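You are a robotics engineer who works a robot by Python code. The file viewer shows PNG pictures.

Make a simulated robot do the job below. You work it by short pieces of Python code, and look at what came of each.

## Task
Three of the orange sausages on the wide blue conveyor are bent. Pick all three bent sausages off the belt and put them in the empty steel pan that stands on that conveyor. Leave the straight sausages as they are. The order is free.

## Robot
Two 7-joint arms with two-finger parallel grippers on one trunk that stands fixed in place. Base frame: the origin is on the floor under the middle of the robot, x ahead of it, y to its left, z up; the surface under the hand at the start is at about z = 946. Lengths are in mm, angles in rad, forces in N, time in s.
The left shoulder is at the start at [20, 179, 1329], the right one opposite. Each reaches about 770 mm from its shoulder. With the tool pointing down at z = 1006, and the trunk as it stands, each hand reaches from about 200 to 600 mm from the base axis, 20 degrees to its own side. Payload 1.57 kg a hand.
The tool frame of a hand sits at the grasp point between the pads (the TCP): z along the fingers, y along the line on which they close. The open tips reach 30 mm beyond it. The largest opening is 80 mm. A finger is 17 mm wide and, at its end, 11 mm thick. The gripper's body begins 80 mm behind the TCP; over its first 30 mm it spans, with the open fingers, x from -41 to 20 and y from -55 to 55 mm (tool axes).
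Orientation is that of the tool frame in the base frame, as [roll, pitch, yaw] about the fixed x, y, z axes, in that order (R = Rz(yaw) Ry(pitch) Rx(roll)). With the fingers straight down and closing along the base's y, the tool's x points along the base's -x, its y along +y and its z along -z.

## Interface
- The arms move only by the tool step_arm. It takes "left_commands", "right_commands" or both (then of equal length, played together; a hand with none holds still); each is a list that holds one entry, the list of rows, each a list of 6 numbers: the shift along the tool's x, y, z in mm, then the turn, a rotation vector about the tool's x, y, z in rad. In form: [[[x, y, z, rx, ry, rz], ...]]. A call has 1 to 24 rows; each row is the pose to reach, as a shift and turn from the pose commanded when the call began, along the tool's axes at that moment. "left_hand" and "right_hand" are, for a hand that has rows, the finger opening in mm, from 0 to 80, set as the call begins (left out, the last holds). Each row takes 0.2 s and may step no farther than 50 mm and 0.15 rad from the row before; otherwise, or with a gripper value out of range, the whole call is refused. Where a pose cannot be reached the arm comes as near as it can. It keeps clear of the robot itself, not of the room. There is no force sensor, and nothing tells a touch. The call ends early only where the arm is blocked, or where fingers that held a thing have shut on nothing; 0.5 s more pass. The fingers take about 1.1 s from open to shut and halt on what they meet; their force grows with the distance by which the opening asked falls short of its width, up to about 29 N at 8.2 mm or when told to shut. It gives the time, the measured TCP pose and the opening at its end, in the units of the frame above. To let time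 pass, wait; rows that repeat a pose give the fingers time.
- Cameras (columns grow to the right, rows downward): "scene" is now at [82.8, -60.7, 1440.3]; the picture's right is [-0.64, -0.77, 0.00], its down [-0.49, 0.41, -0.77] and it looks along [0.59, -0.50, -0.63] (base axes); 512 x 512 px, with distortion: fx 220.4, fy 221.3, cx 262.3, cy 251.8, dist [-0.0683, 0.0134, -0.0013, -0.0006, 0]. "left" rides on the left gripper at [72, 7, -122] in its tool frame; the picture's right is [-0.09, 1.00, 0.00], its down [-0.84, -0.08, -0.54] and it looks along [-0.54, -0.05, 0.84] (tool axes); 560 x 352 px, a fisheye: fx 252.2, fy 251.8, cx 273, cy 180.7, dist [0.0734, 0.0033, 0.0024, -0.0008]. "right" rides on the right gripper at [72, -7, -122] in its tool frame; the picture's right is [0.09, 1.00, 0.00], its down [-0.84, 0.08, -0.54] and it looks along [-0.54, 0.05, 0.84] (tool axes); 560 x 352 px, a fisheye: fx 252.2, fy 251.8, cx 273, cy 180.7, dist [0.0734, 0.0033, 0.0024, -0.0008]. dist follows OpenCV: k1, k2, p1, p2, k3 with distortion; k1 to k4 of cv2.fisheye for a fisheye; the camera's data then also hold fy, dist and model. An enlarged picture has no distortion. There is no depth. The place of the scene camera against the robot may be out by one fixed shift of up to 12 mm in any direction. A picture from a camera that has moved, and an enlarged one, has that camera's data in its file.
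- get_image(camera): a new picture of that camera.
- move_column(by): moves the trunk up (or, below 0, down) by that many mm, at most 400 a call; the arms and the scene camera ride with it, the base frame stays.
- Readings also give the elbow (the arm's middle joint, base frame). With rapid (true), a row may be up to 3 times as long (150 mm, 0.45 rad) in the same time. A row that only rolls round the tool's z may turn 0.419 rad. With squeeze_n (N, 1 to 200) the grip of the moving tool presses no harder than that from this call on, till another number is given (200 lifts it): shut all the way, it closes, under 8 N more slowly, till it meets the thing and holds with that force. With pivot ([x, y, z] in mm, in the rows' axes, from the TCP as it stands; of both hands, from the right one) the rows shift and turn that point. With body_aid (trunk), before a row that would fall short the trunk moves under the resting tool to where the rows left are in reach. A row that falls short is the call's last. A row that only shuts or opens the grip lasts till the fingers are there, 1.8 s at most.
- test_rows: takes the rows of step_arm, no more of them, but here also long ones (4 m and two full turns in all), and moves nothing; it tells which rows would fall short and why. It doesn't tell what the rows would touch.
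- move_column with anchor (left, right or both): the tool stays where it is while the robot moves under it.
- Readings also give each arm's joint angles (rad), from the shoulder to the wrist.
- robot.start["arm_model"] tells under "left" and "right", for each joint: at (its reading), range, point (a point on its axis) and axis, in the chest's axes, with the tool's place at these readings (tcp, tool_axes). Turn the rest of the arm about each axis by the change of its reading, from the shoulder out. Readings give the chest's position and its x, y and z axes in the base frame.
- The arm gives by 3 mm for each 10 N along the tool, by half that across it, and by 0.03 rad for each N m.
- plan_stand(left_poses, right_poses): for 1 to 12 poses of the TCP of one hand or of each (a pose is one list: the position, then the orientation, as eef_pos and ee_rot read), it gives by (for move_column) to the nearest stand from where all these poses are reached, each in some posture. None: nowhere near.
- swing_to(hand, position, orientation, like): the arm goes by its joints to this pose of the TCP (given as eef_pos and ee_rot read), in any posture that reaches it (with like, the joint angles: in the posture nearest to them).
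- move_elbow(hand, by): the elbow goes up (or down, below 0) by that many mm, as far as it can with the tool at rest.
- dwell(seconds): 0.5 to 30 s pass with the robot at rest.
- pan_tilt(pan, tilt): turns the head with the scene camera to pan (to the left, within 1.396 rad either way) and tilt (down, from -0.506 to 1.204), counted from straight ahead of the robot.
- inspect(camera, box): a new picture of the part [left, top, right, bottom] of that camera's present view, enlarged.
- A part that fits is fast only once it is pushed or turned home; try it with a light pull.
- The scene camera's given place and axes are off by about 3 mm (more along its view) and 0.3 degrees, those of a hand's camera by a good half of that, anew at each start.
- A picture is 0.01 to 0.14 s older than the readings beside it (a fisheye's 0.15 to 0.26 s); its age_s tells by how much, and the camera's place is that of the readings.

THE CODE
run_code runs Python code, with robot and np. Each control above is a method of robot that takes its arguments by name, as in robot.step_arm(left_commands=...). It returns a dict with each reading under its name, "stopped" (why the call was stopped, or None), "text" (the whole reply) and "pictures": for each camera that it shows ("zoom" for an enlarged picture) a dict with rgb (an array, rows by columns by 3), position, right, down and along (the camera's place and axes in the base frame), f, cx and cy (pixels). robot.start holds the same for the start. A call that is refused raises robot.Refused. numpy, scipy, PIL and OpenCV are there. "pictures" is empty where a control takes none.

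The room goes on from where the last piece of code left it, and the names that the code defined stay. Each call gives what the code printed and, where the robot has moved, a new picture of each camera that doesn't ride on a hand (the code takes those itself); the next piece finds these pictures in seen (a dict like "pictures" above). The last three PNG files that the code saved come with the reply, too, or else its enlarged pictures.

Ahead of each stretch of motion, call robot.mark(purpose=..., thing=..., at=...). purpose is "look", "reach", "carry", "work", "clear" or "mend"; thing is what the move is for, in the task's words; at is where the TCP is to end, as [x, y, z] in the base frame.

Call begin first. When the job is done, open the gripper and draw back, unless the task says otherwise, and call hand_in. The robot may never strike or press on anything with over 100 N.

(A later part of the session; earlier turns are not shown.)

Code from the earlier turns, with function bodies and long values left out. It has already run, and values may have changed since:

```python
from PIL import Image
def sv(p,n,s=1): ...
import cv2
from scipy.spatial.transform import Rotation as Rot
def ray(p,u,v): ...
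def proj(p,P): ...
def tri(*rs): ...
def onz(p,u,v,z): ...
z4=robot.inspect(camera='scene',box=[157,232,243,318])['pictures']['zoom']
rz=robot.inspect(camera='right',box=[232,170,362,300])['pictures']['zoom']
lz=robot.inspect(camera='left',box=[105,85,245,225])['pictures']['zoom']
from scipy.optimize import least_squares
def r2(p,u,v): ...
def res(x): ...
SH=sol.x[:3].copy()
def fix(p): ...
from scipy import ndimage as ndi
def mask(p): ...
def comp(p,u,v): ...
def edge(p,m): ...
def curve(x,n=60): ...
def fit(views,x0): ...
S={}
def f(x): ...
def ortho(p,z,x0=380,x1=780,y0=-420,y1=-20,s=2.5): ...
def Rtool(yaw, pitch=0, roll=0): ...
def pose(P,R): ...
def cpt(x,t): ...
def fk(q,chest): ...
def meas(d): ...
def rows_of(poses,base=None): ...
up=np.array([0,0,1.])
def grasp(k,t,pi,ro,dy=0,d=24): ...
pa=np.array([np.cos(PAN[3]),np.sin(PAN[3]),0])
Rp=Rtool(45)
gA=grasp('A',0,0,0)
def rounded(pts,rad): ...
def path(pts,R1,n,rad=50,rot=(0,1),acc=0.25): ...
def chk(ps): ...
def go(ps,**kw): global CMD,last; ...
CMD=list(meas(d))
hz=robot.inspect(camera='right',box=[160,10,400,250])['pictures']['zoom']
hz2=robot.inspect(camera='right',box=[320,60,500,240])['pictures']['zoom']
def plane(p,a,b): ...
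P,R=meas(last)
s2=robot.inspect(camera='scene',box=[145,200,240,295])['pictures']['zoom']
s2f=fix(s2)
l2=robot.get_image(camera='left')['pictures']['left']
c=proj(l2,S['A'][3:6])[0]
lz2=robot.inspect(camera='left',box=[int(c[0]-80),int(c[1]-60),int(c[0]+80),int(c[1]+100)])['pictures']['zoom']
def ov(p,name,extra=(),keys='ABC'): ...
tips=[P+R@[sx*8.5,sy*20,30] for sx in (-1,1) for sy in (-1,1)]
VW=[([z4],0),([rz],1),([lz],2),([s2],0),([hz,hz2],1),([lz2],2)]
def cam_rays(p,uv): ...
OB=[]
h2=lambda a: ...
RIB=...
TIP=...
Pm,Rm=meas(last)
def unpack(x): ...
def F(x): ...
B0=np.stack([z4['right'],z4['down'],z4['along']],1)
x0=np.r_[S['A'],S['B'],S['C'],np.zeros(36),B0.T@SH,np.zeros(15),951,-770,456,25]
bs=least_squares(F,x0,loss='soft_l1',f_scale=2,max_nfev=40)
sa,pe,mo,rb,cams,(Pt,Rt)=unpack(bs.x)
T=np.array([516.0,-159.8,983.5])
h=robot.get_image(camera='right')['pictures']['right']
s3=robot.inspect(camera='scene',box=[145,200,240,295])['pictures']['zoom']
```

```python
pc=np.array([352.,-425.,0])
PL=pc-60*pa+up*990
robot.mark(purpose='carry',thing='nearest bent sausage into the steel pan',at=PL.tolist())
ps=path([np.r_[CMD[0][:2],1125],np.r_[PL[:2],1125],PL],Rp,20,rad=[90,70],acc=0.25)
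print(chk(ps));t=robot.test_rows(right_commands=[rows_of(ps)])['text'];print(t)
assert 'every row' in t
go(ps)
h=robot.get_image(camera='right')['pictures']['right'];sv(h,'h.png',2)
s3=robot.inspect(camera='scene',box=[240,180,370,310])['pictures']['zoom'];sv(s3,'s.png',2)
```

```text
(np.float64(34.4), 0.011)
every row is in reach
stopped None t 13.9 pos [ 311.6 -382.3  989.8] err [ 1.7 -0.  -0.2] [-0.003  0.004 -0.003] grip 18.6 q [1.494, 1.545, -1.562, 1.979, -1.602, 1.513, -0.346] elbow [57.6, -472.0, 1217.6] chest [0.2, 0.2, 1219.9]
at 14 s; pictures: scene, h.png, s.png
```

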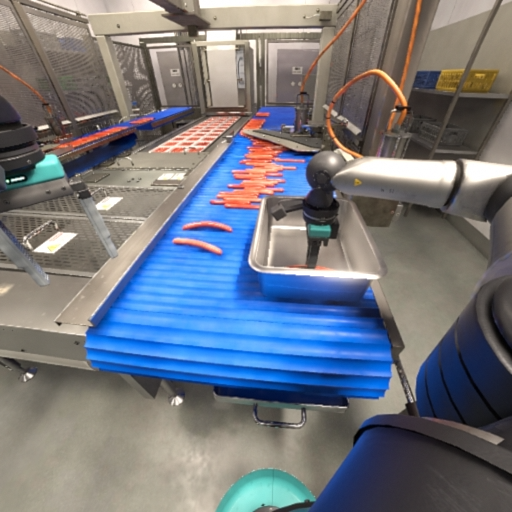

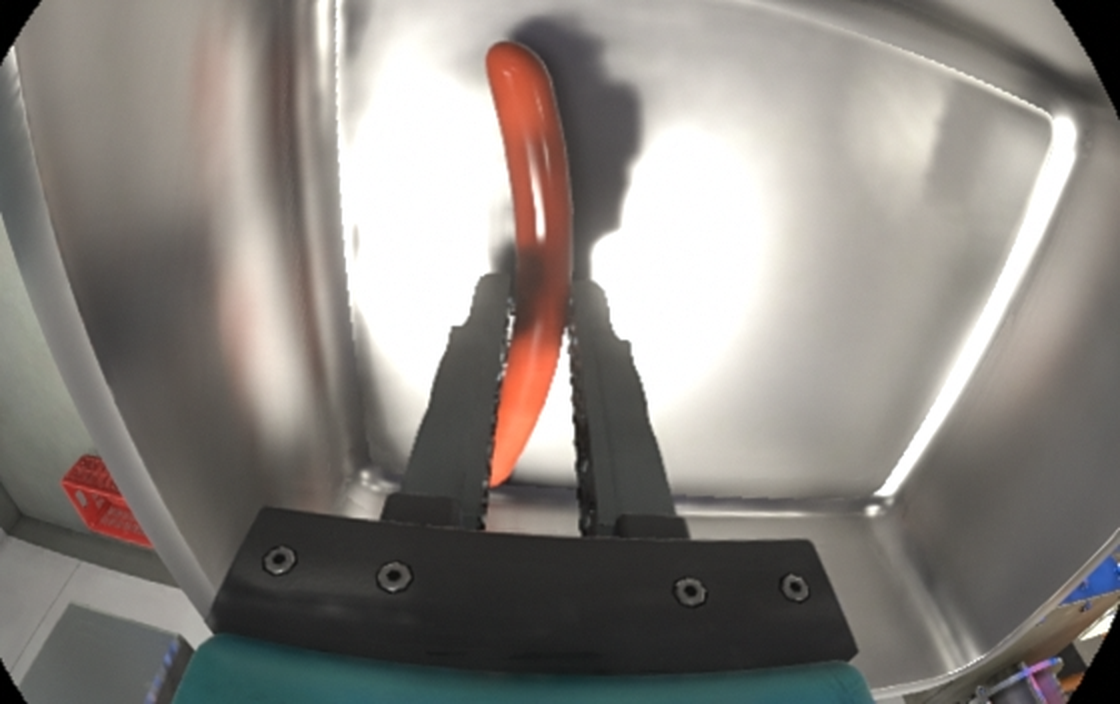

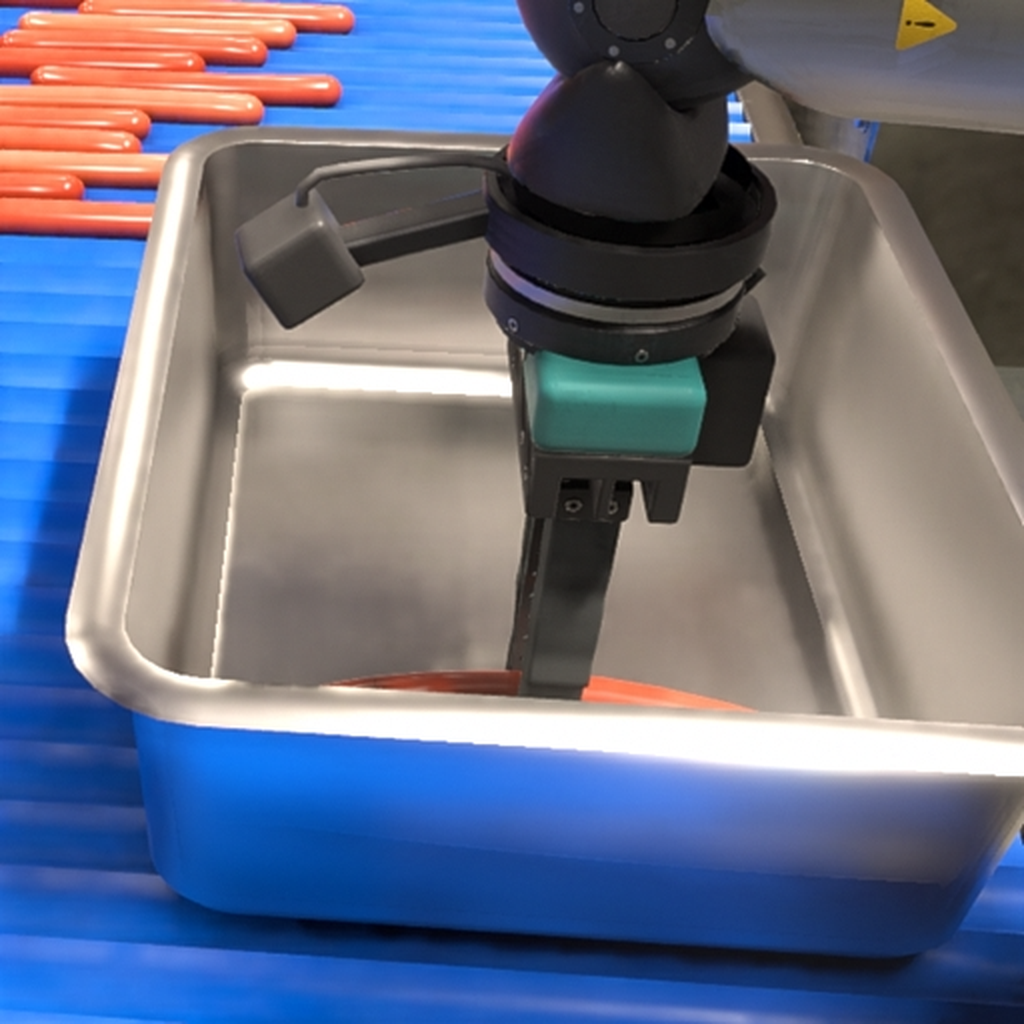

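```python
gB=grasp('B',0,10,0,d=22.6);print(gB[0])
robot.mark(purpose='clear',thing='first bent sausage in the steel pan',at=CMD[0].tolist())
go([tuple(CMD)],right_hand=40)
robot.mark(purpose='reach',thing='middle bent sausage',at=gB[0].tolist())
ps=path([np.r_[CMD[0][:2],1120],gB[0]-gB[1][:,2]*137,gB[0]],gB[1],20,rad=[70,90],rot=(0.2,0.85))
print(chk(ps));t=robot.test_rows(right_commands=[rows_of(ps)])['text'];print(t)
assert 'every row' in t and last['right_grip_width']>35
go(ps)
h=robot.get_image(camera='right')['pictures']['right'];sv(h,'h.png',2)
s3=robot.inspect(camera='scene',box=[160,190,250,280])['pictures']['zoom'];sv(s3,'s.png',2)
```

```text
[ 578.05623738 -232.03316131  984.63898668]
stopped None t 14.4 pos [ 311.1 -382.   989.7] err [ 1.2  0.3 -0.3] [-0.003  0.004 -0.003] grip 40.3 q [1.494, 1.545, -1.562, 1.983, -1.602, 1.513, -0.342] elbow [57.6, -472.0, 1217.6] chest [0.1, 0.2, 1219.9]
(np.float64(32.9), 0.034)
every row is in reach
stopped None t 18.7 pos [ 577.1 -231.6  983.1] err [-1.   0.4 -1.5] [-0.001  0.003 -0.   ] grip 40.3 q [1.473, 0.55, -1.475, 0.88, -1.632, 1.386, -0.183] elbow [280.4, -309.5, 1197.1] chest [-0.0, 0.2, 1220.2]
at 19 s; pictures: scene, h.png, s.png
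```

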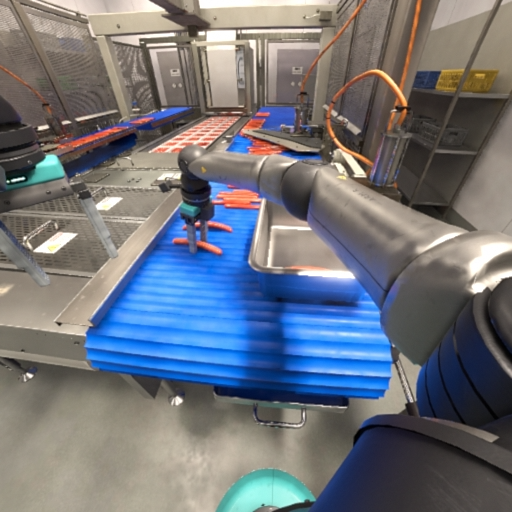

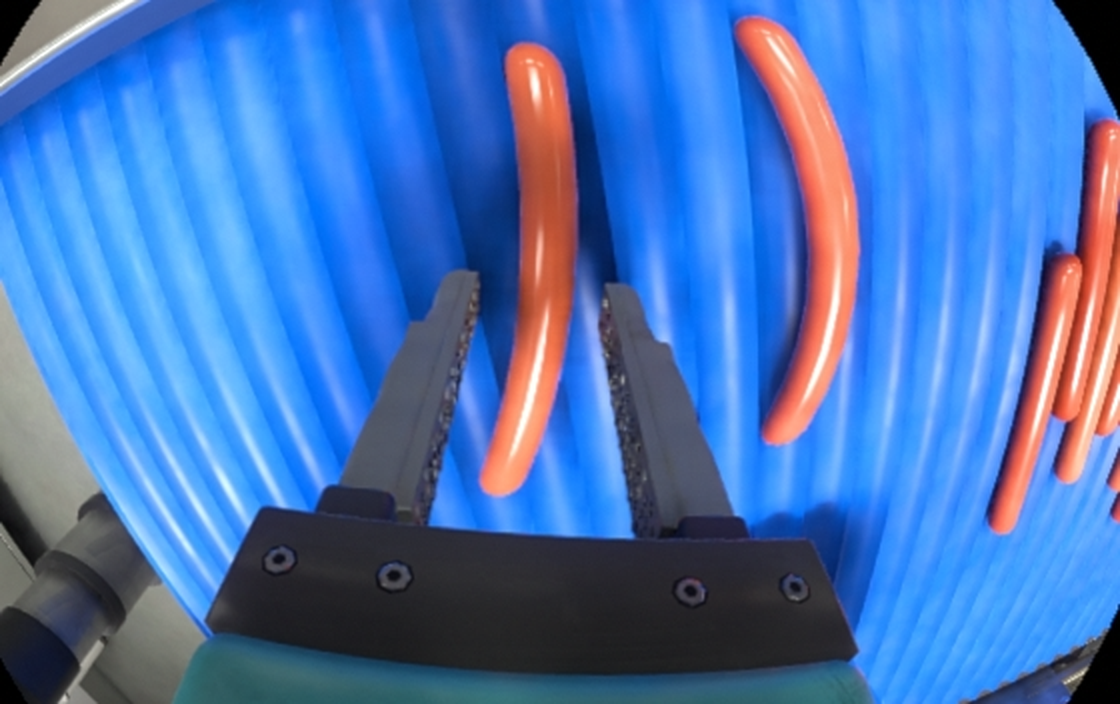

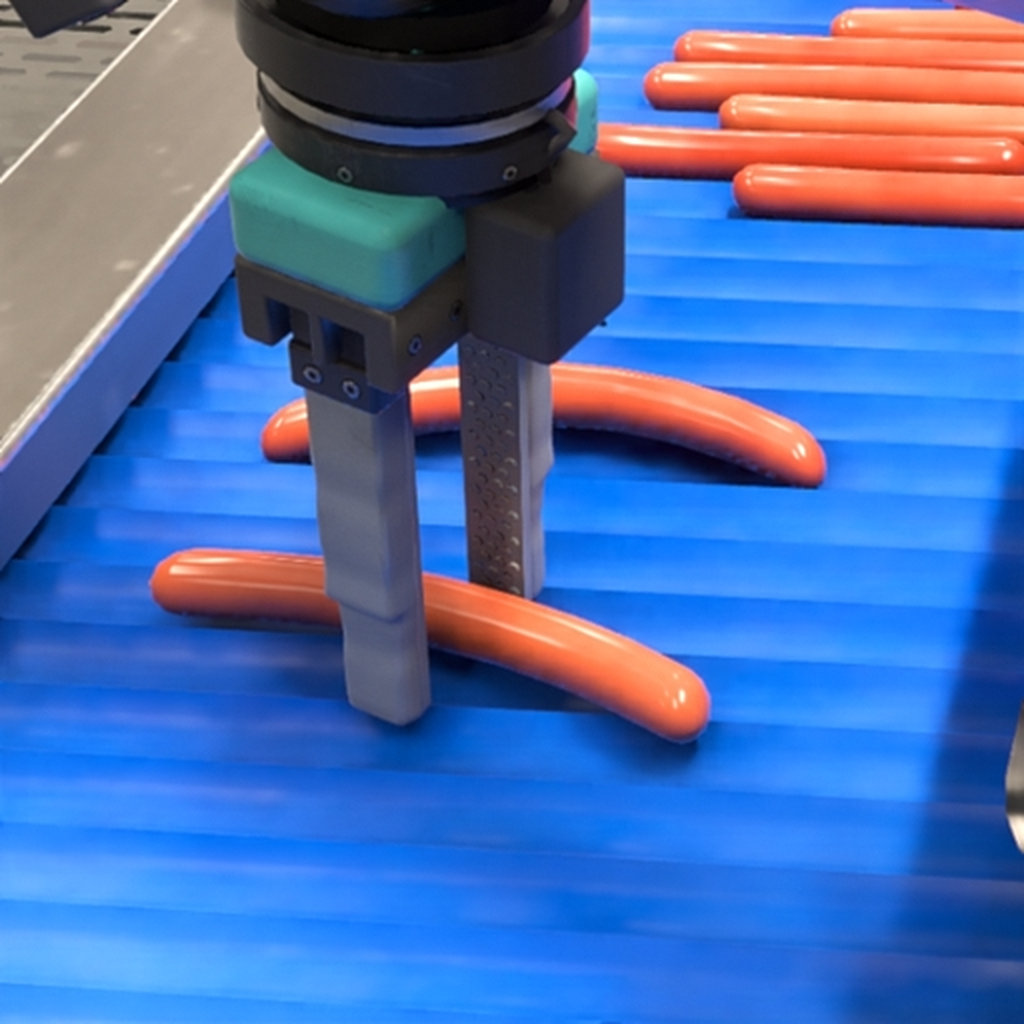

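```python
hC=robot.inspect(camera='right',box=[290,0,530,240])['pictures']['zoom']
go([tuple(CMD)],right_hand=0)
assert 13<last['right_grip_width']<22
RB=Rtool(45,10,0);PL=pc+up*990-3.9*Rp[:,0]
robot.mark(purpose='carry',thing='middle bent sausage into the steel pan',at=PL.tolist())
ps=path([CMD[0]-CMD[1][:,2]*143,np.r_[PL[:2],1125],PL],RB,20,rad=[75,70],rot=(0.12,0.8))
print(chk(ps));t=robot.test_rows(right_commands=[rows_of(ps)])['text'];print(t)
pb=np.array([-pa[1],pa[0],0])
def rimgap(ps,k):
    loc=(curve(S[k],15)-CMD[0])@CMD[1];g=1e9;pp=[tuple(CMD)]+list(ps)
    for (P0,R0),(P1,R1) in zip(pp,pp[1:]):
        for w in np.linspace(0,1,6):
            X=(1-w)*(P0+loc@R0.T)+w*(P1+loc@R1.T);lat=np.abs((X-pc)@pb)
            g=min(g,np.hypot(np.maximum(np.abs(lat-126)-10,0),np.maximum(X[:,2]-1055,0)).min()-9)
    return g
print('rim gap',rimgap(ps,'B'))
assert 'every row' in t and rimgap(ps,'B')>20
go(ps)
h=robot.get_image(camera='right')['pictures']['right'];sv(h,'h.png',2)
s3=robot.inspect(camera='scene',box=[240,180,390,330])['pictures']['zoom'];sv(s3,'s.png',2)
ov(hC,'c.png',keys='BC')
```

```text
stopped None t 21.0 pos [ 577.1 -231.7  982.9] err [-1.   0.3 -1.7] [-0.001  0.003 -0.   ] grip 17.8 q [1.473, 0.552, -1.475, 0.88, -1.632, 1.386, -0.182] elbow [280.4, -309.5, 1197.1] chest [0.1, 0.2, 1220.2]
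(np.float64(33.5), 0.027)
every row is in reach
rim gap 28.489938998755754
stopped None t 25.3 pos [ 347.8 -428.3  988. ] err [-1.4 -0.5 -2. ] [ 0.003  0.005 -0.002] grip 17.8 q [1.438, 1.548, -1.518, 1.714, -1.48, 1.354, -0.632] elbow [55.7, -468.4, 1218.2] chest [0.6, -1.0, 1220.2]
at 25 s; pictures: scene, h.png, s.png, c.png
```

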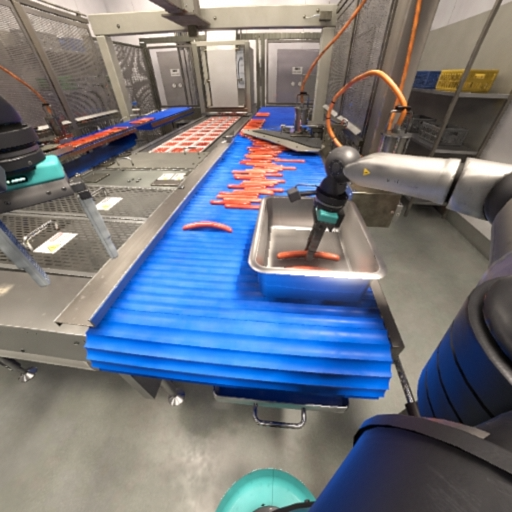

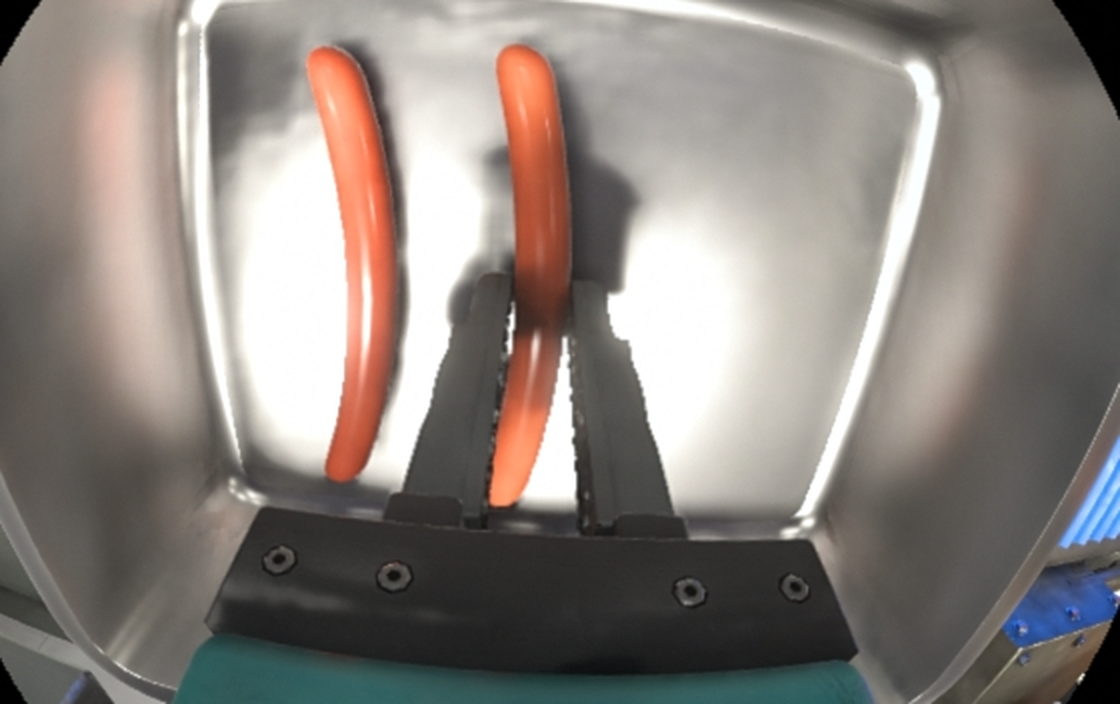

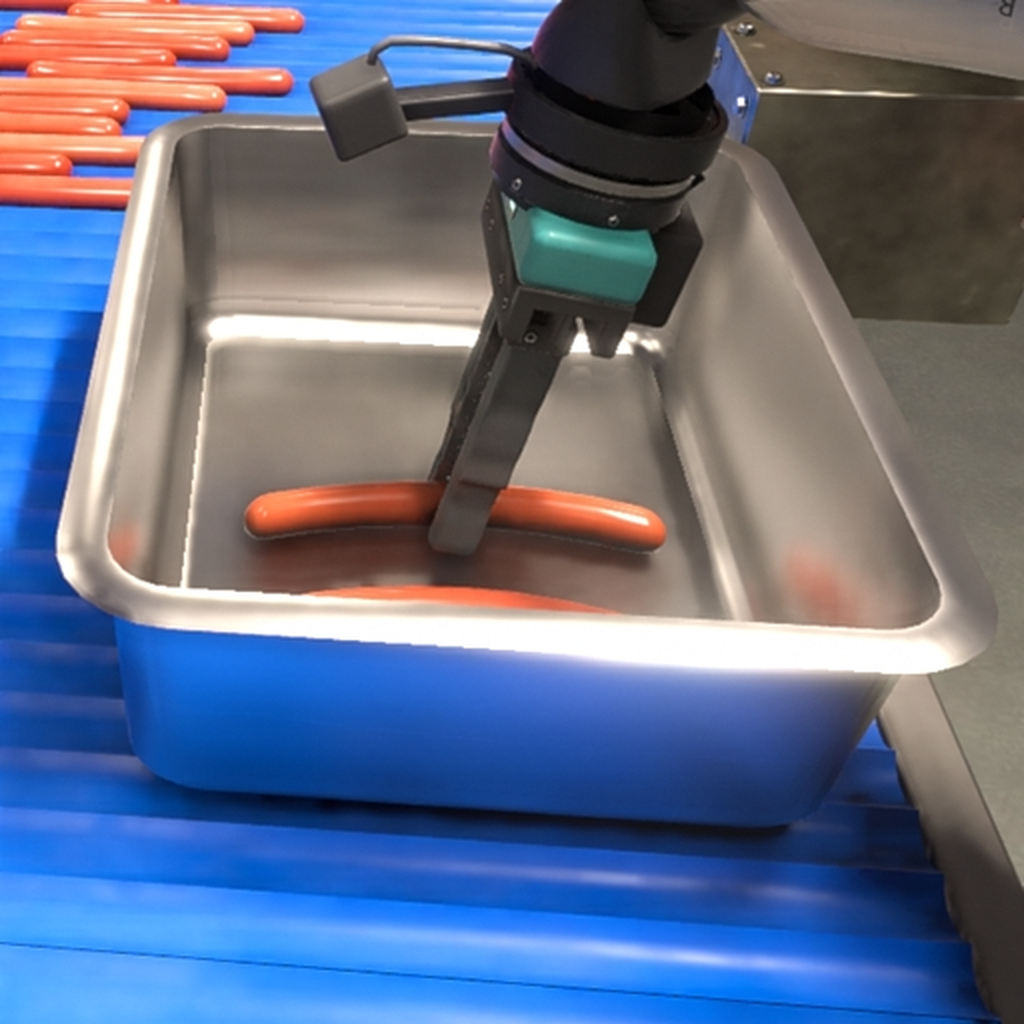

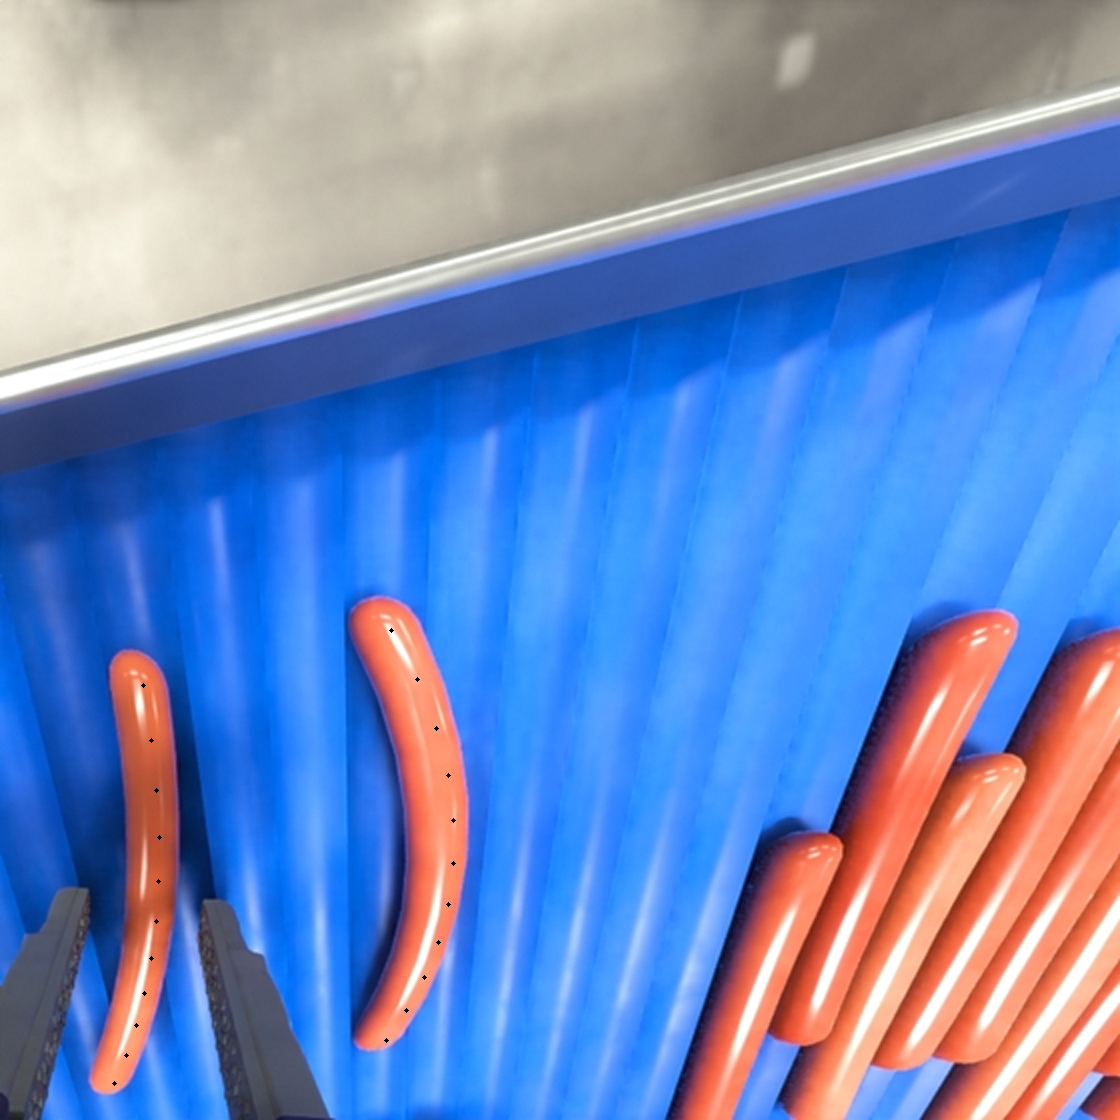

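```python
def corr(p,ci,i=None):
    q=dict(p);B=np.stack([p['right'],p['down'],p['along']],1)
    if i is None: o,Bn=p['position']+B@mo[ci,:3],B@Rot.from_rotvec(mo[ci,3:]/1000).as_matrix()
    else: o,Bn=cams[i]
    q['position']=o;q['right'],q['down'],q['along']=Bn.T;return q
vs=[corr(z4,0,0),corr(s2,0,3),corr(hz2,1,4),corr(hC,1),corr(lz,2,2),corr(rz,1,1)]
for k in 'BC':
    x,e=fit([(p,*proj(p,cpt(S[k],-0.3)[0])[0]) for p in vs],S[k]);print(k,x.round(1),round(e,2))
S['C']=x
ra=np.array([np.cos(rb[1]/1000),np.sin(rb[1]/1000)])
def belt(X):
    f=((X[:,:2]@ra-rb[2])/rb[3])%1;return 952-5.5*4*f*(1-f)
def fing(T,R,w):
    L=np.array([[x*(1 if th<7 else .7),sy*(w/2+th),30] for x in (-8.5,0,8.5) for sy in(-1,1) for th in np.linspace(0,11,12)]);return T+L@R.T
for t in (-0.15,-0.2,-0.25,-0.3):
  for pi in (20,24,28):
    for ro in (6,8,10,12):
        T,R=grasp('C',t,pi,ro,d=25);W=np.linalg.norm(T-210*R[:,2]-[20,-179,1220])
        if 543<W<553:
            print(t,pi,ro,round(W),[(round(float((X[:,2]-belt(X)).min()),1),round(float(X[:,2].min()),1)) for X in (fing(T,R,30),fing(T,R,18))])
```

```text
B [ 514.2 -255.2  962.   581.2 -228.8  964.5  638.5 -186.1  960.7    7.5] 0.81
C [ 591.1 -339.8  955.7  650.9 -299.1  966.1  691.3 -237.5  956.6    7.3] 1.01
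-0.15 24 12 548 [(2.2, 953.6), (6.1, 954.8)]
-0.15 28 10 548 [(2.7, 953.9), (6.3, 954.9)]
-0.2 20 12 551 [(2.2, 953.6), (5.9, 954.9)]
-0.2 24 10 551 [(2.7, 954.1), (6.1, 955.1)]
-0.2 24 12 545 [(2.0, 953.4), (5.7, 954.6)]
-0.2 28 8 551 [(3.6, 954.4), (6.4, 955.2)]
-0.2 28 10 545 [(2.5, 953.7), (5.9, 954.7)]
-0.25 20 12 549 [(2.0, 953.4), (5.4, 954.6)]
-0.25 24 10 548 [(2.8, 953.8), (5.6, 954.9)]
-0.25 28 8 548 [(3.2, 954.1), (5.9, 955.0)]
-0.3 20 10 552 [(2.5, 953.9), (5.2, 955.0)]
-0.3 20 12 546 [(2.0, 953.1), (4.8, 954.3)]
-0.3 24 8 551 [(3.3, 954.2), (5.5, 955.0)]
-0.3 24 10 545 [(2.2, 953.5), (5.1, 954.6)]
-0.3 28 6 550 [(3.6, 954.5), (5.7, 955.2)]
-0.3 28 8 544 [(3.0, 953.8), (5.3, 954.7)]
at 25 s; pictures: none, as the robot has not moved
```

```python
S['C']=0.65*S['C']+0.35*sa[2]
gC=grasp('C',-0.2,24,11,d=25.3);X=fing(*gC,32);print(gC[0].round(1),(X[:,2]-belt(X)).min(),X[:,2].min(),np.linalg.norm(gC[0]-210*gC[1][:,2]-[20,-179,1220]))
ps=path([np.r_[CMD[0][:2],1120],gC[0]-gC[1][:,2]*148,gC[0]],gC[1],20,rad=[70,80],rot=(0.2,0.8))
print(chk(ps));t=robot.test_rows(right_commands=[rows_of(ps)])['text'];print(t)
assert 'every row' in t
robot.mark(purpose='clear',thing='second bent sausage in the steel pan',at=CMD[0].tolist())
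go([tuple(CMD)],right_hand=32)
assert last['right_grip_width']>28
robot.mark(purpose='reach',thing='farthest bent sausage',at=gC[0].tolist())
go(ps)
h=robot.get_image(camera='right')['pictures']['right'];sv(h,'h.png',2)
s3=robot.inspect(camera='scene',box=[175,185,245,255])['pictures']['zoom'];sv(s3,'s.png',2)
c=proj(l2,S['C'][3:6])[0]
s4=robot.inspect(camera='left',box=[int(c[0]-50),int(c[1]-50),int(c[0]+50),int(c[1]+50)])['pictures']['zoom'];sv(s4,'l.png',2)
```

```text
[ 630.8 -313.1  987.2] 1.3629844946771073 952.7074209598632 548.2189047158085
(np.float64(31.4), 0.035)
every row is in reach
stopped None t 26.1 pos [ 347.8 -428.3  987.9] err [-1.4 -0.5 -2.1] [ 0.003  0.005 -0.002] grip 31.9 q [1.438, 1.548, -1.518, 1.714, -1.48, 1.354, -0.632] elbow [55.7, -468.4, 1218.2] chest [0.6, -0.9, 1220.2]
stopped None t 30.4 pos [ 629.2 -314.4  985.9] err [-1.6 -1.3 -1.3] [-0.003  0.005  0.001] grip 31.9 q [1.44, 0.62, -1.422, 0.672, -1.569, 1.094, -0.733] elbow [272.0, -326.9, 1187.7] chest [-1.5, 0.2, 1217.2]
at 30 s; pictures: scene, h.png, s.png, l.png
```

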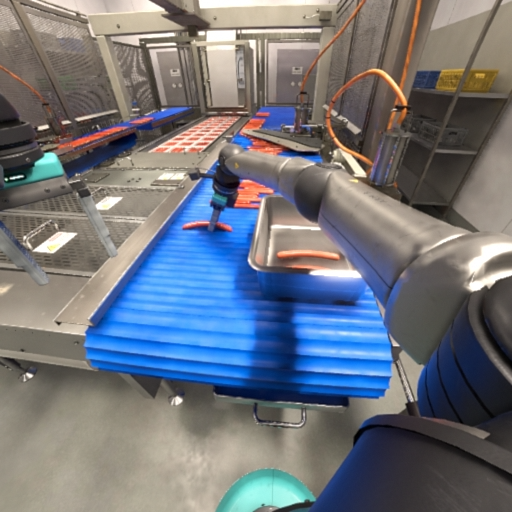

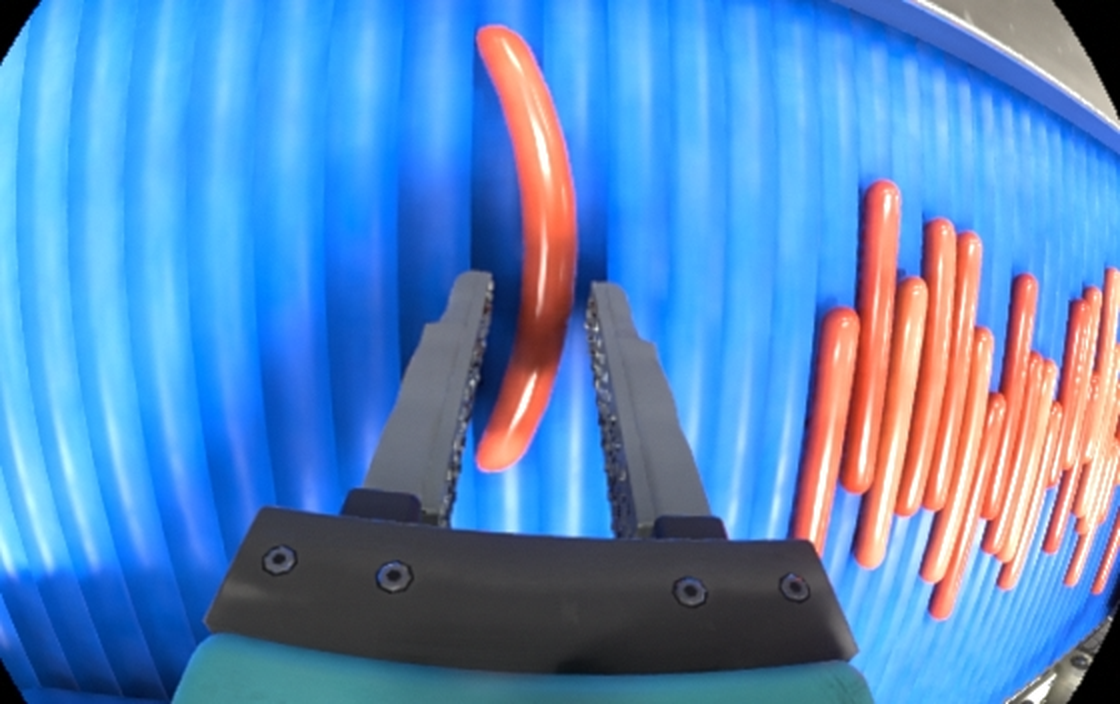

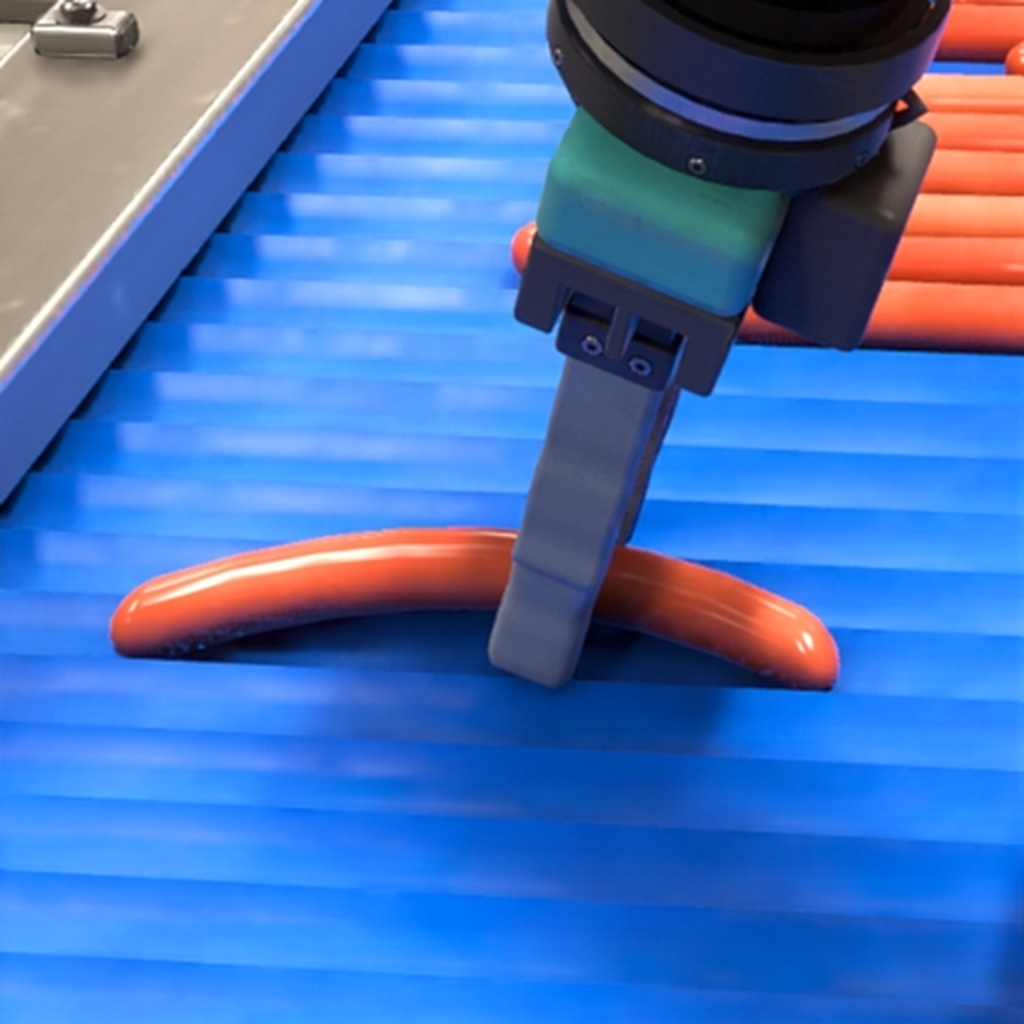

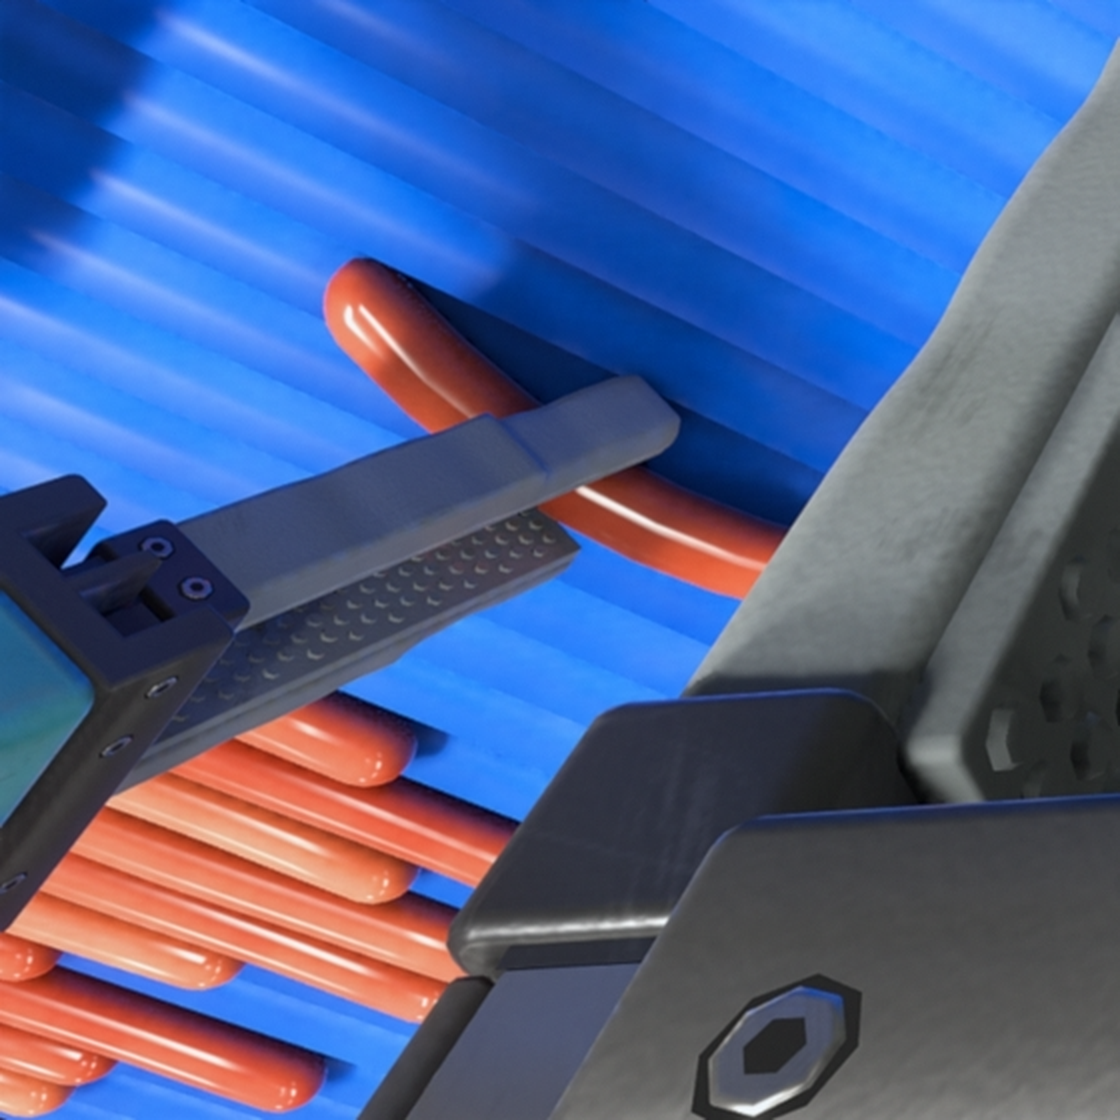

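```python
hz3=robot.inspect(camera='right',box=[150,0,400,250])['pictures']['zoom'];sv(hz3,'hz3.png',2)
P,R=meas(last)
tips=[P+R@[sx*8.5,sy*16,30] for sx in (-1,1) for sy in (-1,1)]
ov(corr(hz3,1),'a.png',tips,'C');ov(corr(s4,2,5),'b.png',tips,'C');ov(corr(s3,0),'c.png',tips,'C')
vs3=[corr(hz3,1),corr(s4,2),corr(s3,0)]
for v in (vs3,vs3+vs):
    x,e=fit([(p,*proj(p,cpt(S['C'],-0.8)[0])[0]) for p in v],S['C']);print(x.round(1),round(e,2))
    L=(curve(x,41)-P)@R;print(L[np.abs(L[:,0])<10].round(1))
```

```text
Traceback (most recent call last):
  File "code20", line 8, in <module>
    x,e=fit([(p,*proj(p,cpt(S['C'],-0.8)[0])[0]) for p in v],S['C']);print(x.round(1),round(e,2))
        ~~~^^^^^^^^^^^^^^^^^^^^^^^^^^^^^^^^^^^^^^^^^^^^^^^^^^^^^^^^^
  File "code5", line 28, in fit
    e=edge(p,comp(p,u,v))
             ~~~~^^^^^^^
  File "code5", line 13, in comp
    lab,n=ndi.label(mask(p)); k=lab[int(v),int(u)]; assert k>0; return lab==k
                                                           ^^^
AssertionError
at 30 s; pictures: a.png, b.png, c.png
```

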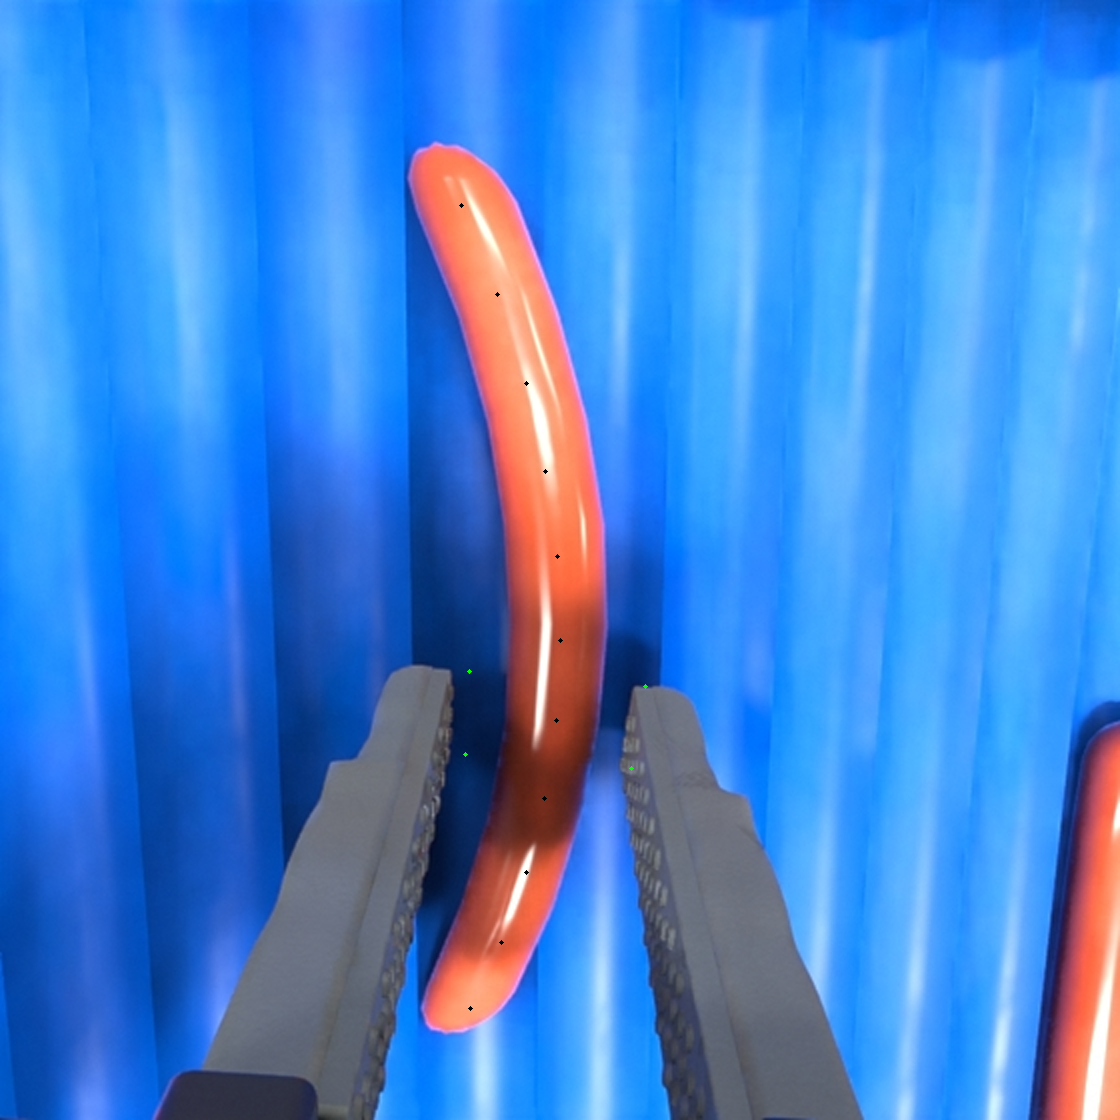

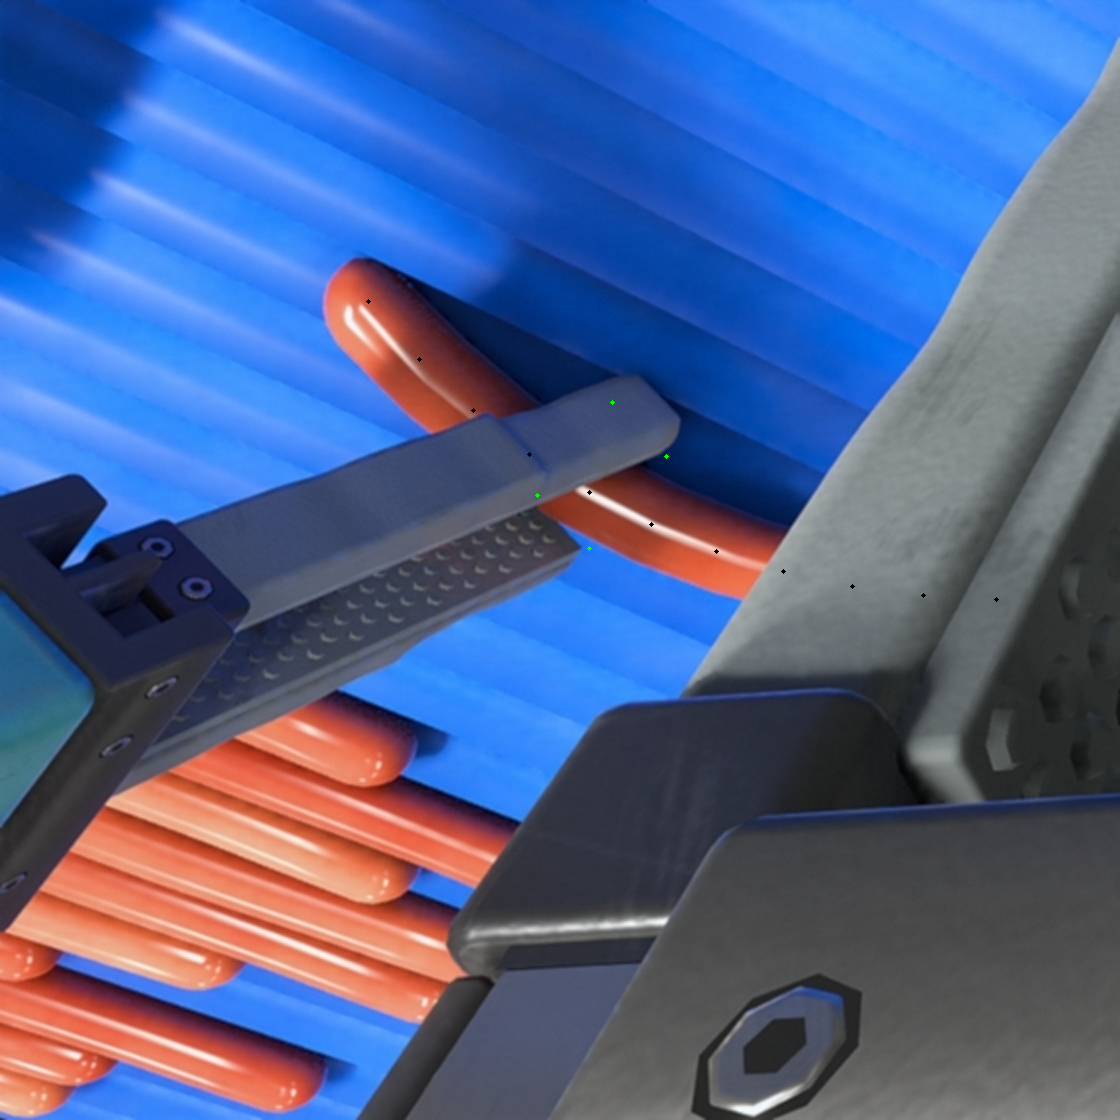

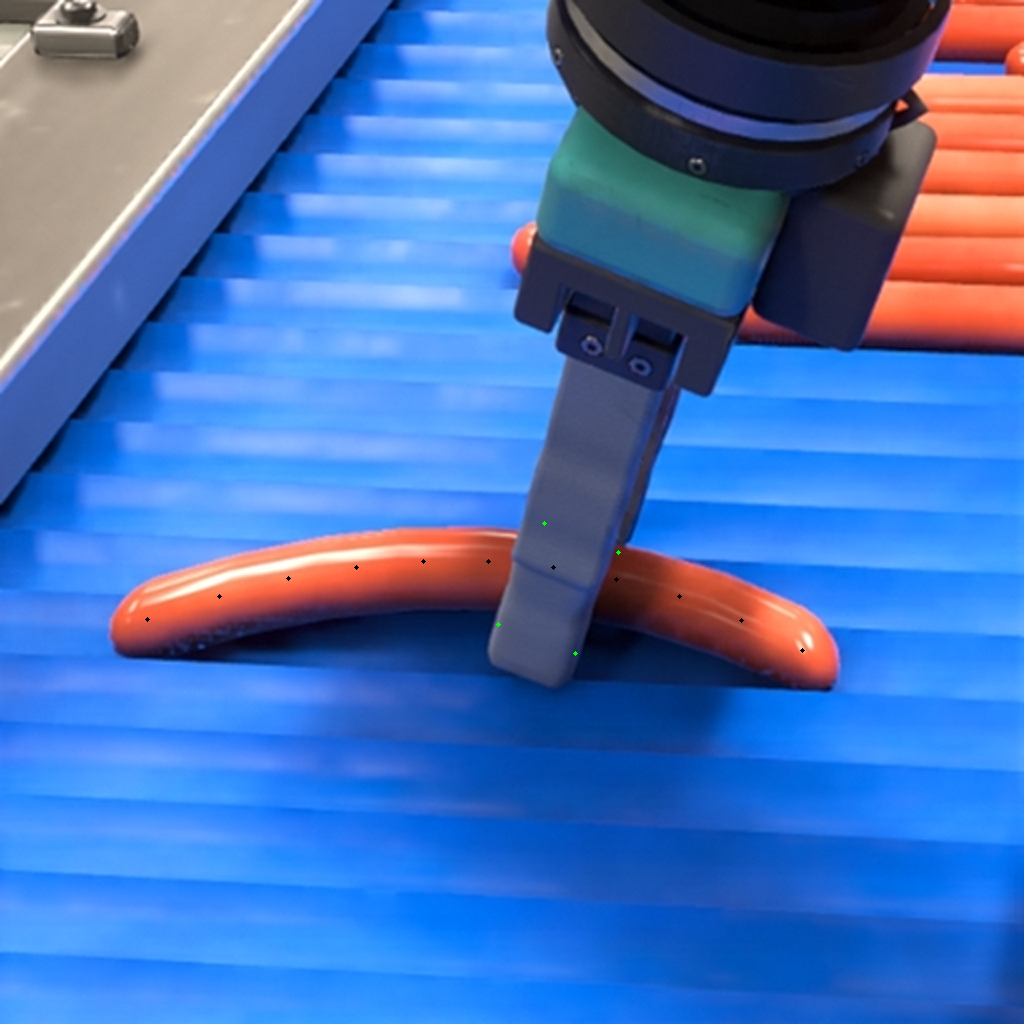

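```python
L=(curve(S['C'],41)-P)@R;print(L[np.abs(L[:,0])<10].round(1))
go([tuple(CMD)],right_hand=0)
hz4=robot.inspect(camera='right',box=[150,0,400,250])['pictures']['zoom'];ov(corr(hz4,1),'a.png',[],'C')
s5=robot.inspect(camera='scene',box=[175,185,245,255])['pictures']['zoom'];ov(corr(s5,0),'c.png',[],'C')
s6=robot.inspect(camera='left',box=[int(c[0]-50),int(c[1]-50),int(c[0]+50),int(c[1]+50)])['pictures']['zoom'];ov(corr(s6,2,5),'b.png',[],'C')
loc=(curve(S['C'],9)-CMD[0])@CMD[1]
body=np.array([[x,y,z] for x,y in ((-41,-30),(-41,30),(-20,55),(-20,-55),(20,55)) for z in(-80,-110)],float)
for yaw,pi,ro in ((35,22,0),(35,22,5),(35,24,0),(38,22,0)):
    Rr=Rtool(yaw,pi,ro);T=pc+70*pa-14*pb+up*990
    X=T+loc@Rr.T;Bd=T+body@Rr.T
    print(yaw,pi,ro,'z',X[:,2].round(),'lat',((X-pc)@pb)[[0,-1]].round(),'s',((X-pc)@pa)[[0,4,-1]].round(),'tip',fing(T,Rr,36)[:,2].min().round(1),'body lat',((Bd-pc)@pb).min().round(),'s',((Bd-pc)@pa).max().round(),Bd[:,2].min().round())
```

```text
[[-7.6 -0.2 21.3]
 [-4.2  0.  22.5]
 [-0.8  0.2 23.7]
 [ 2.6  0.3 25. ]
 [ 5.9  0.3 26.2]
 [ 9.2  0.2 27.5]]
stopped None t 32.4 pos [ 629.2 -312.3  986. ] err [-1.6  0.8 -1.2] [ 0.006  0.002 -0.004] grip 16.7 q [1.436, 0.62, -1.421, 0.674, -1.567, 1.089, -0.726] elbow [271.9, -327.0, 1188.3] chest [-1.3, 0.5, 1217.2]
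35 22 0 z [962. 964. 966. 966. 967. 966. 965. 963. 960.] lat [-60.  82.] s [51. 73. 62.] tip 959.0 body lat -97.0 s 122.0 1049.0
35 22 5 z [961. 964. 966. 967. 967. 966. 964. 962. 958.] lat [-60.  82.] s [53. 75. 65.] tip 957.0 body lat -96.0 s 115.0 1046.0
35 24 0 z [960. 963. 965. 967. 967. 967. 967. 966. 963.] lat [-59.  83.] s [51. 74. 63.] tip 959.1 body lat -100.0 s 122.0 1046.0
38 22 0 z [962. 964. 966. 966. 967. 966. 965. 963. 960.] lat [-61.  82.] s [53. 72. 57.] tip 959.0 body lat -96.0 s 123.0 1049.0
at 32 s; pictures: scene, a.png, c.png, b.png
```

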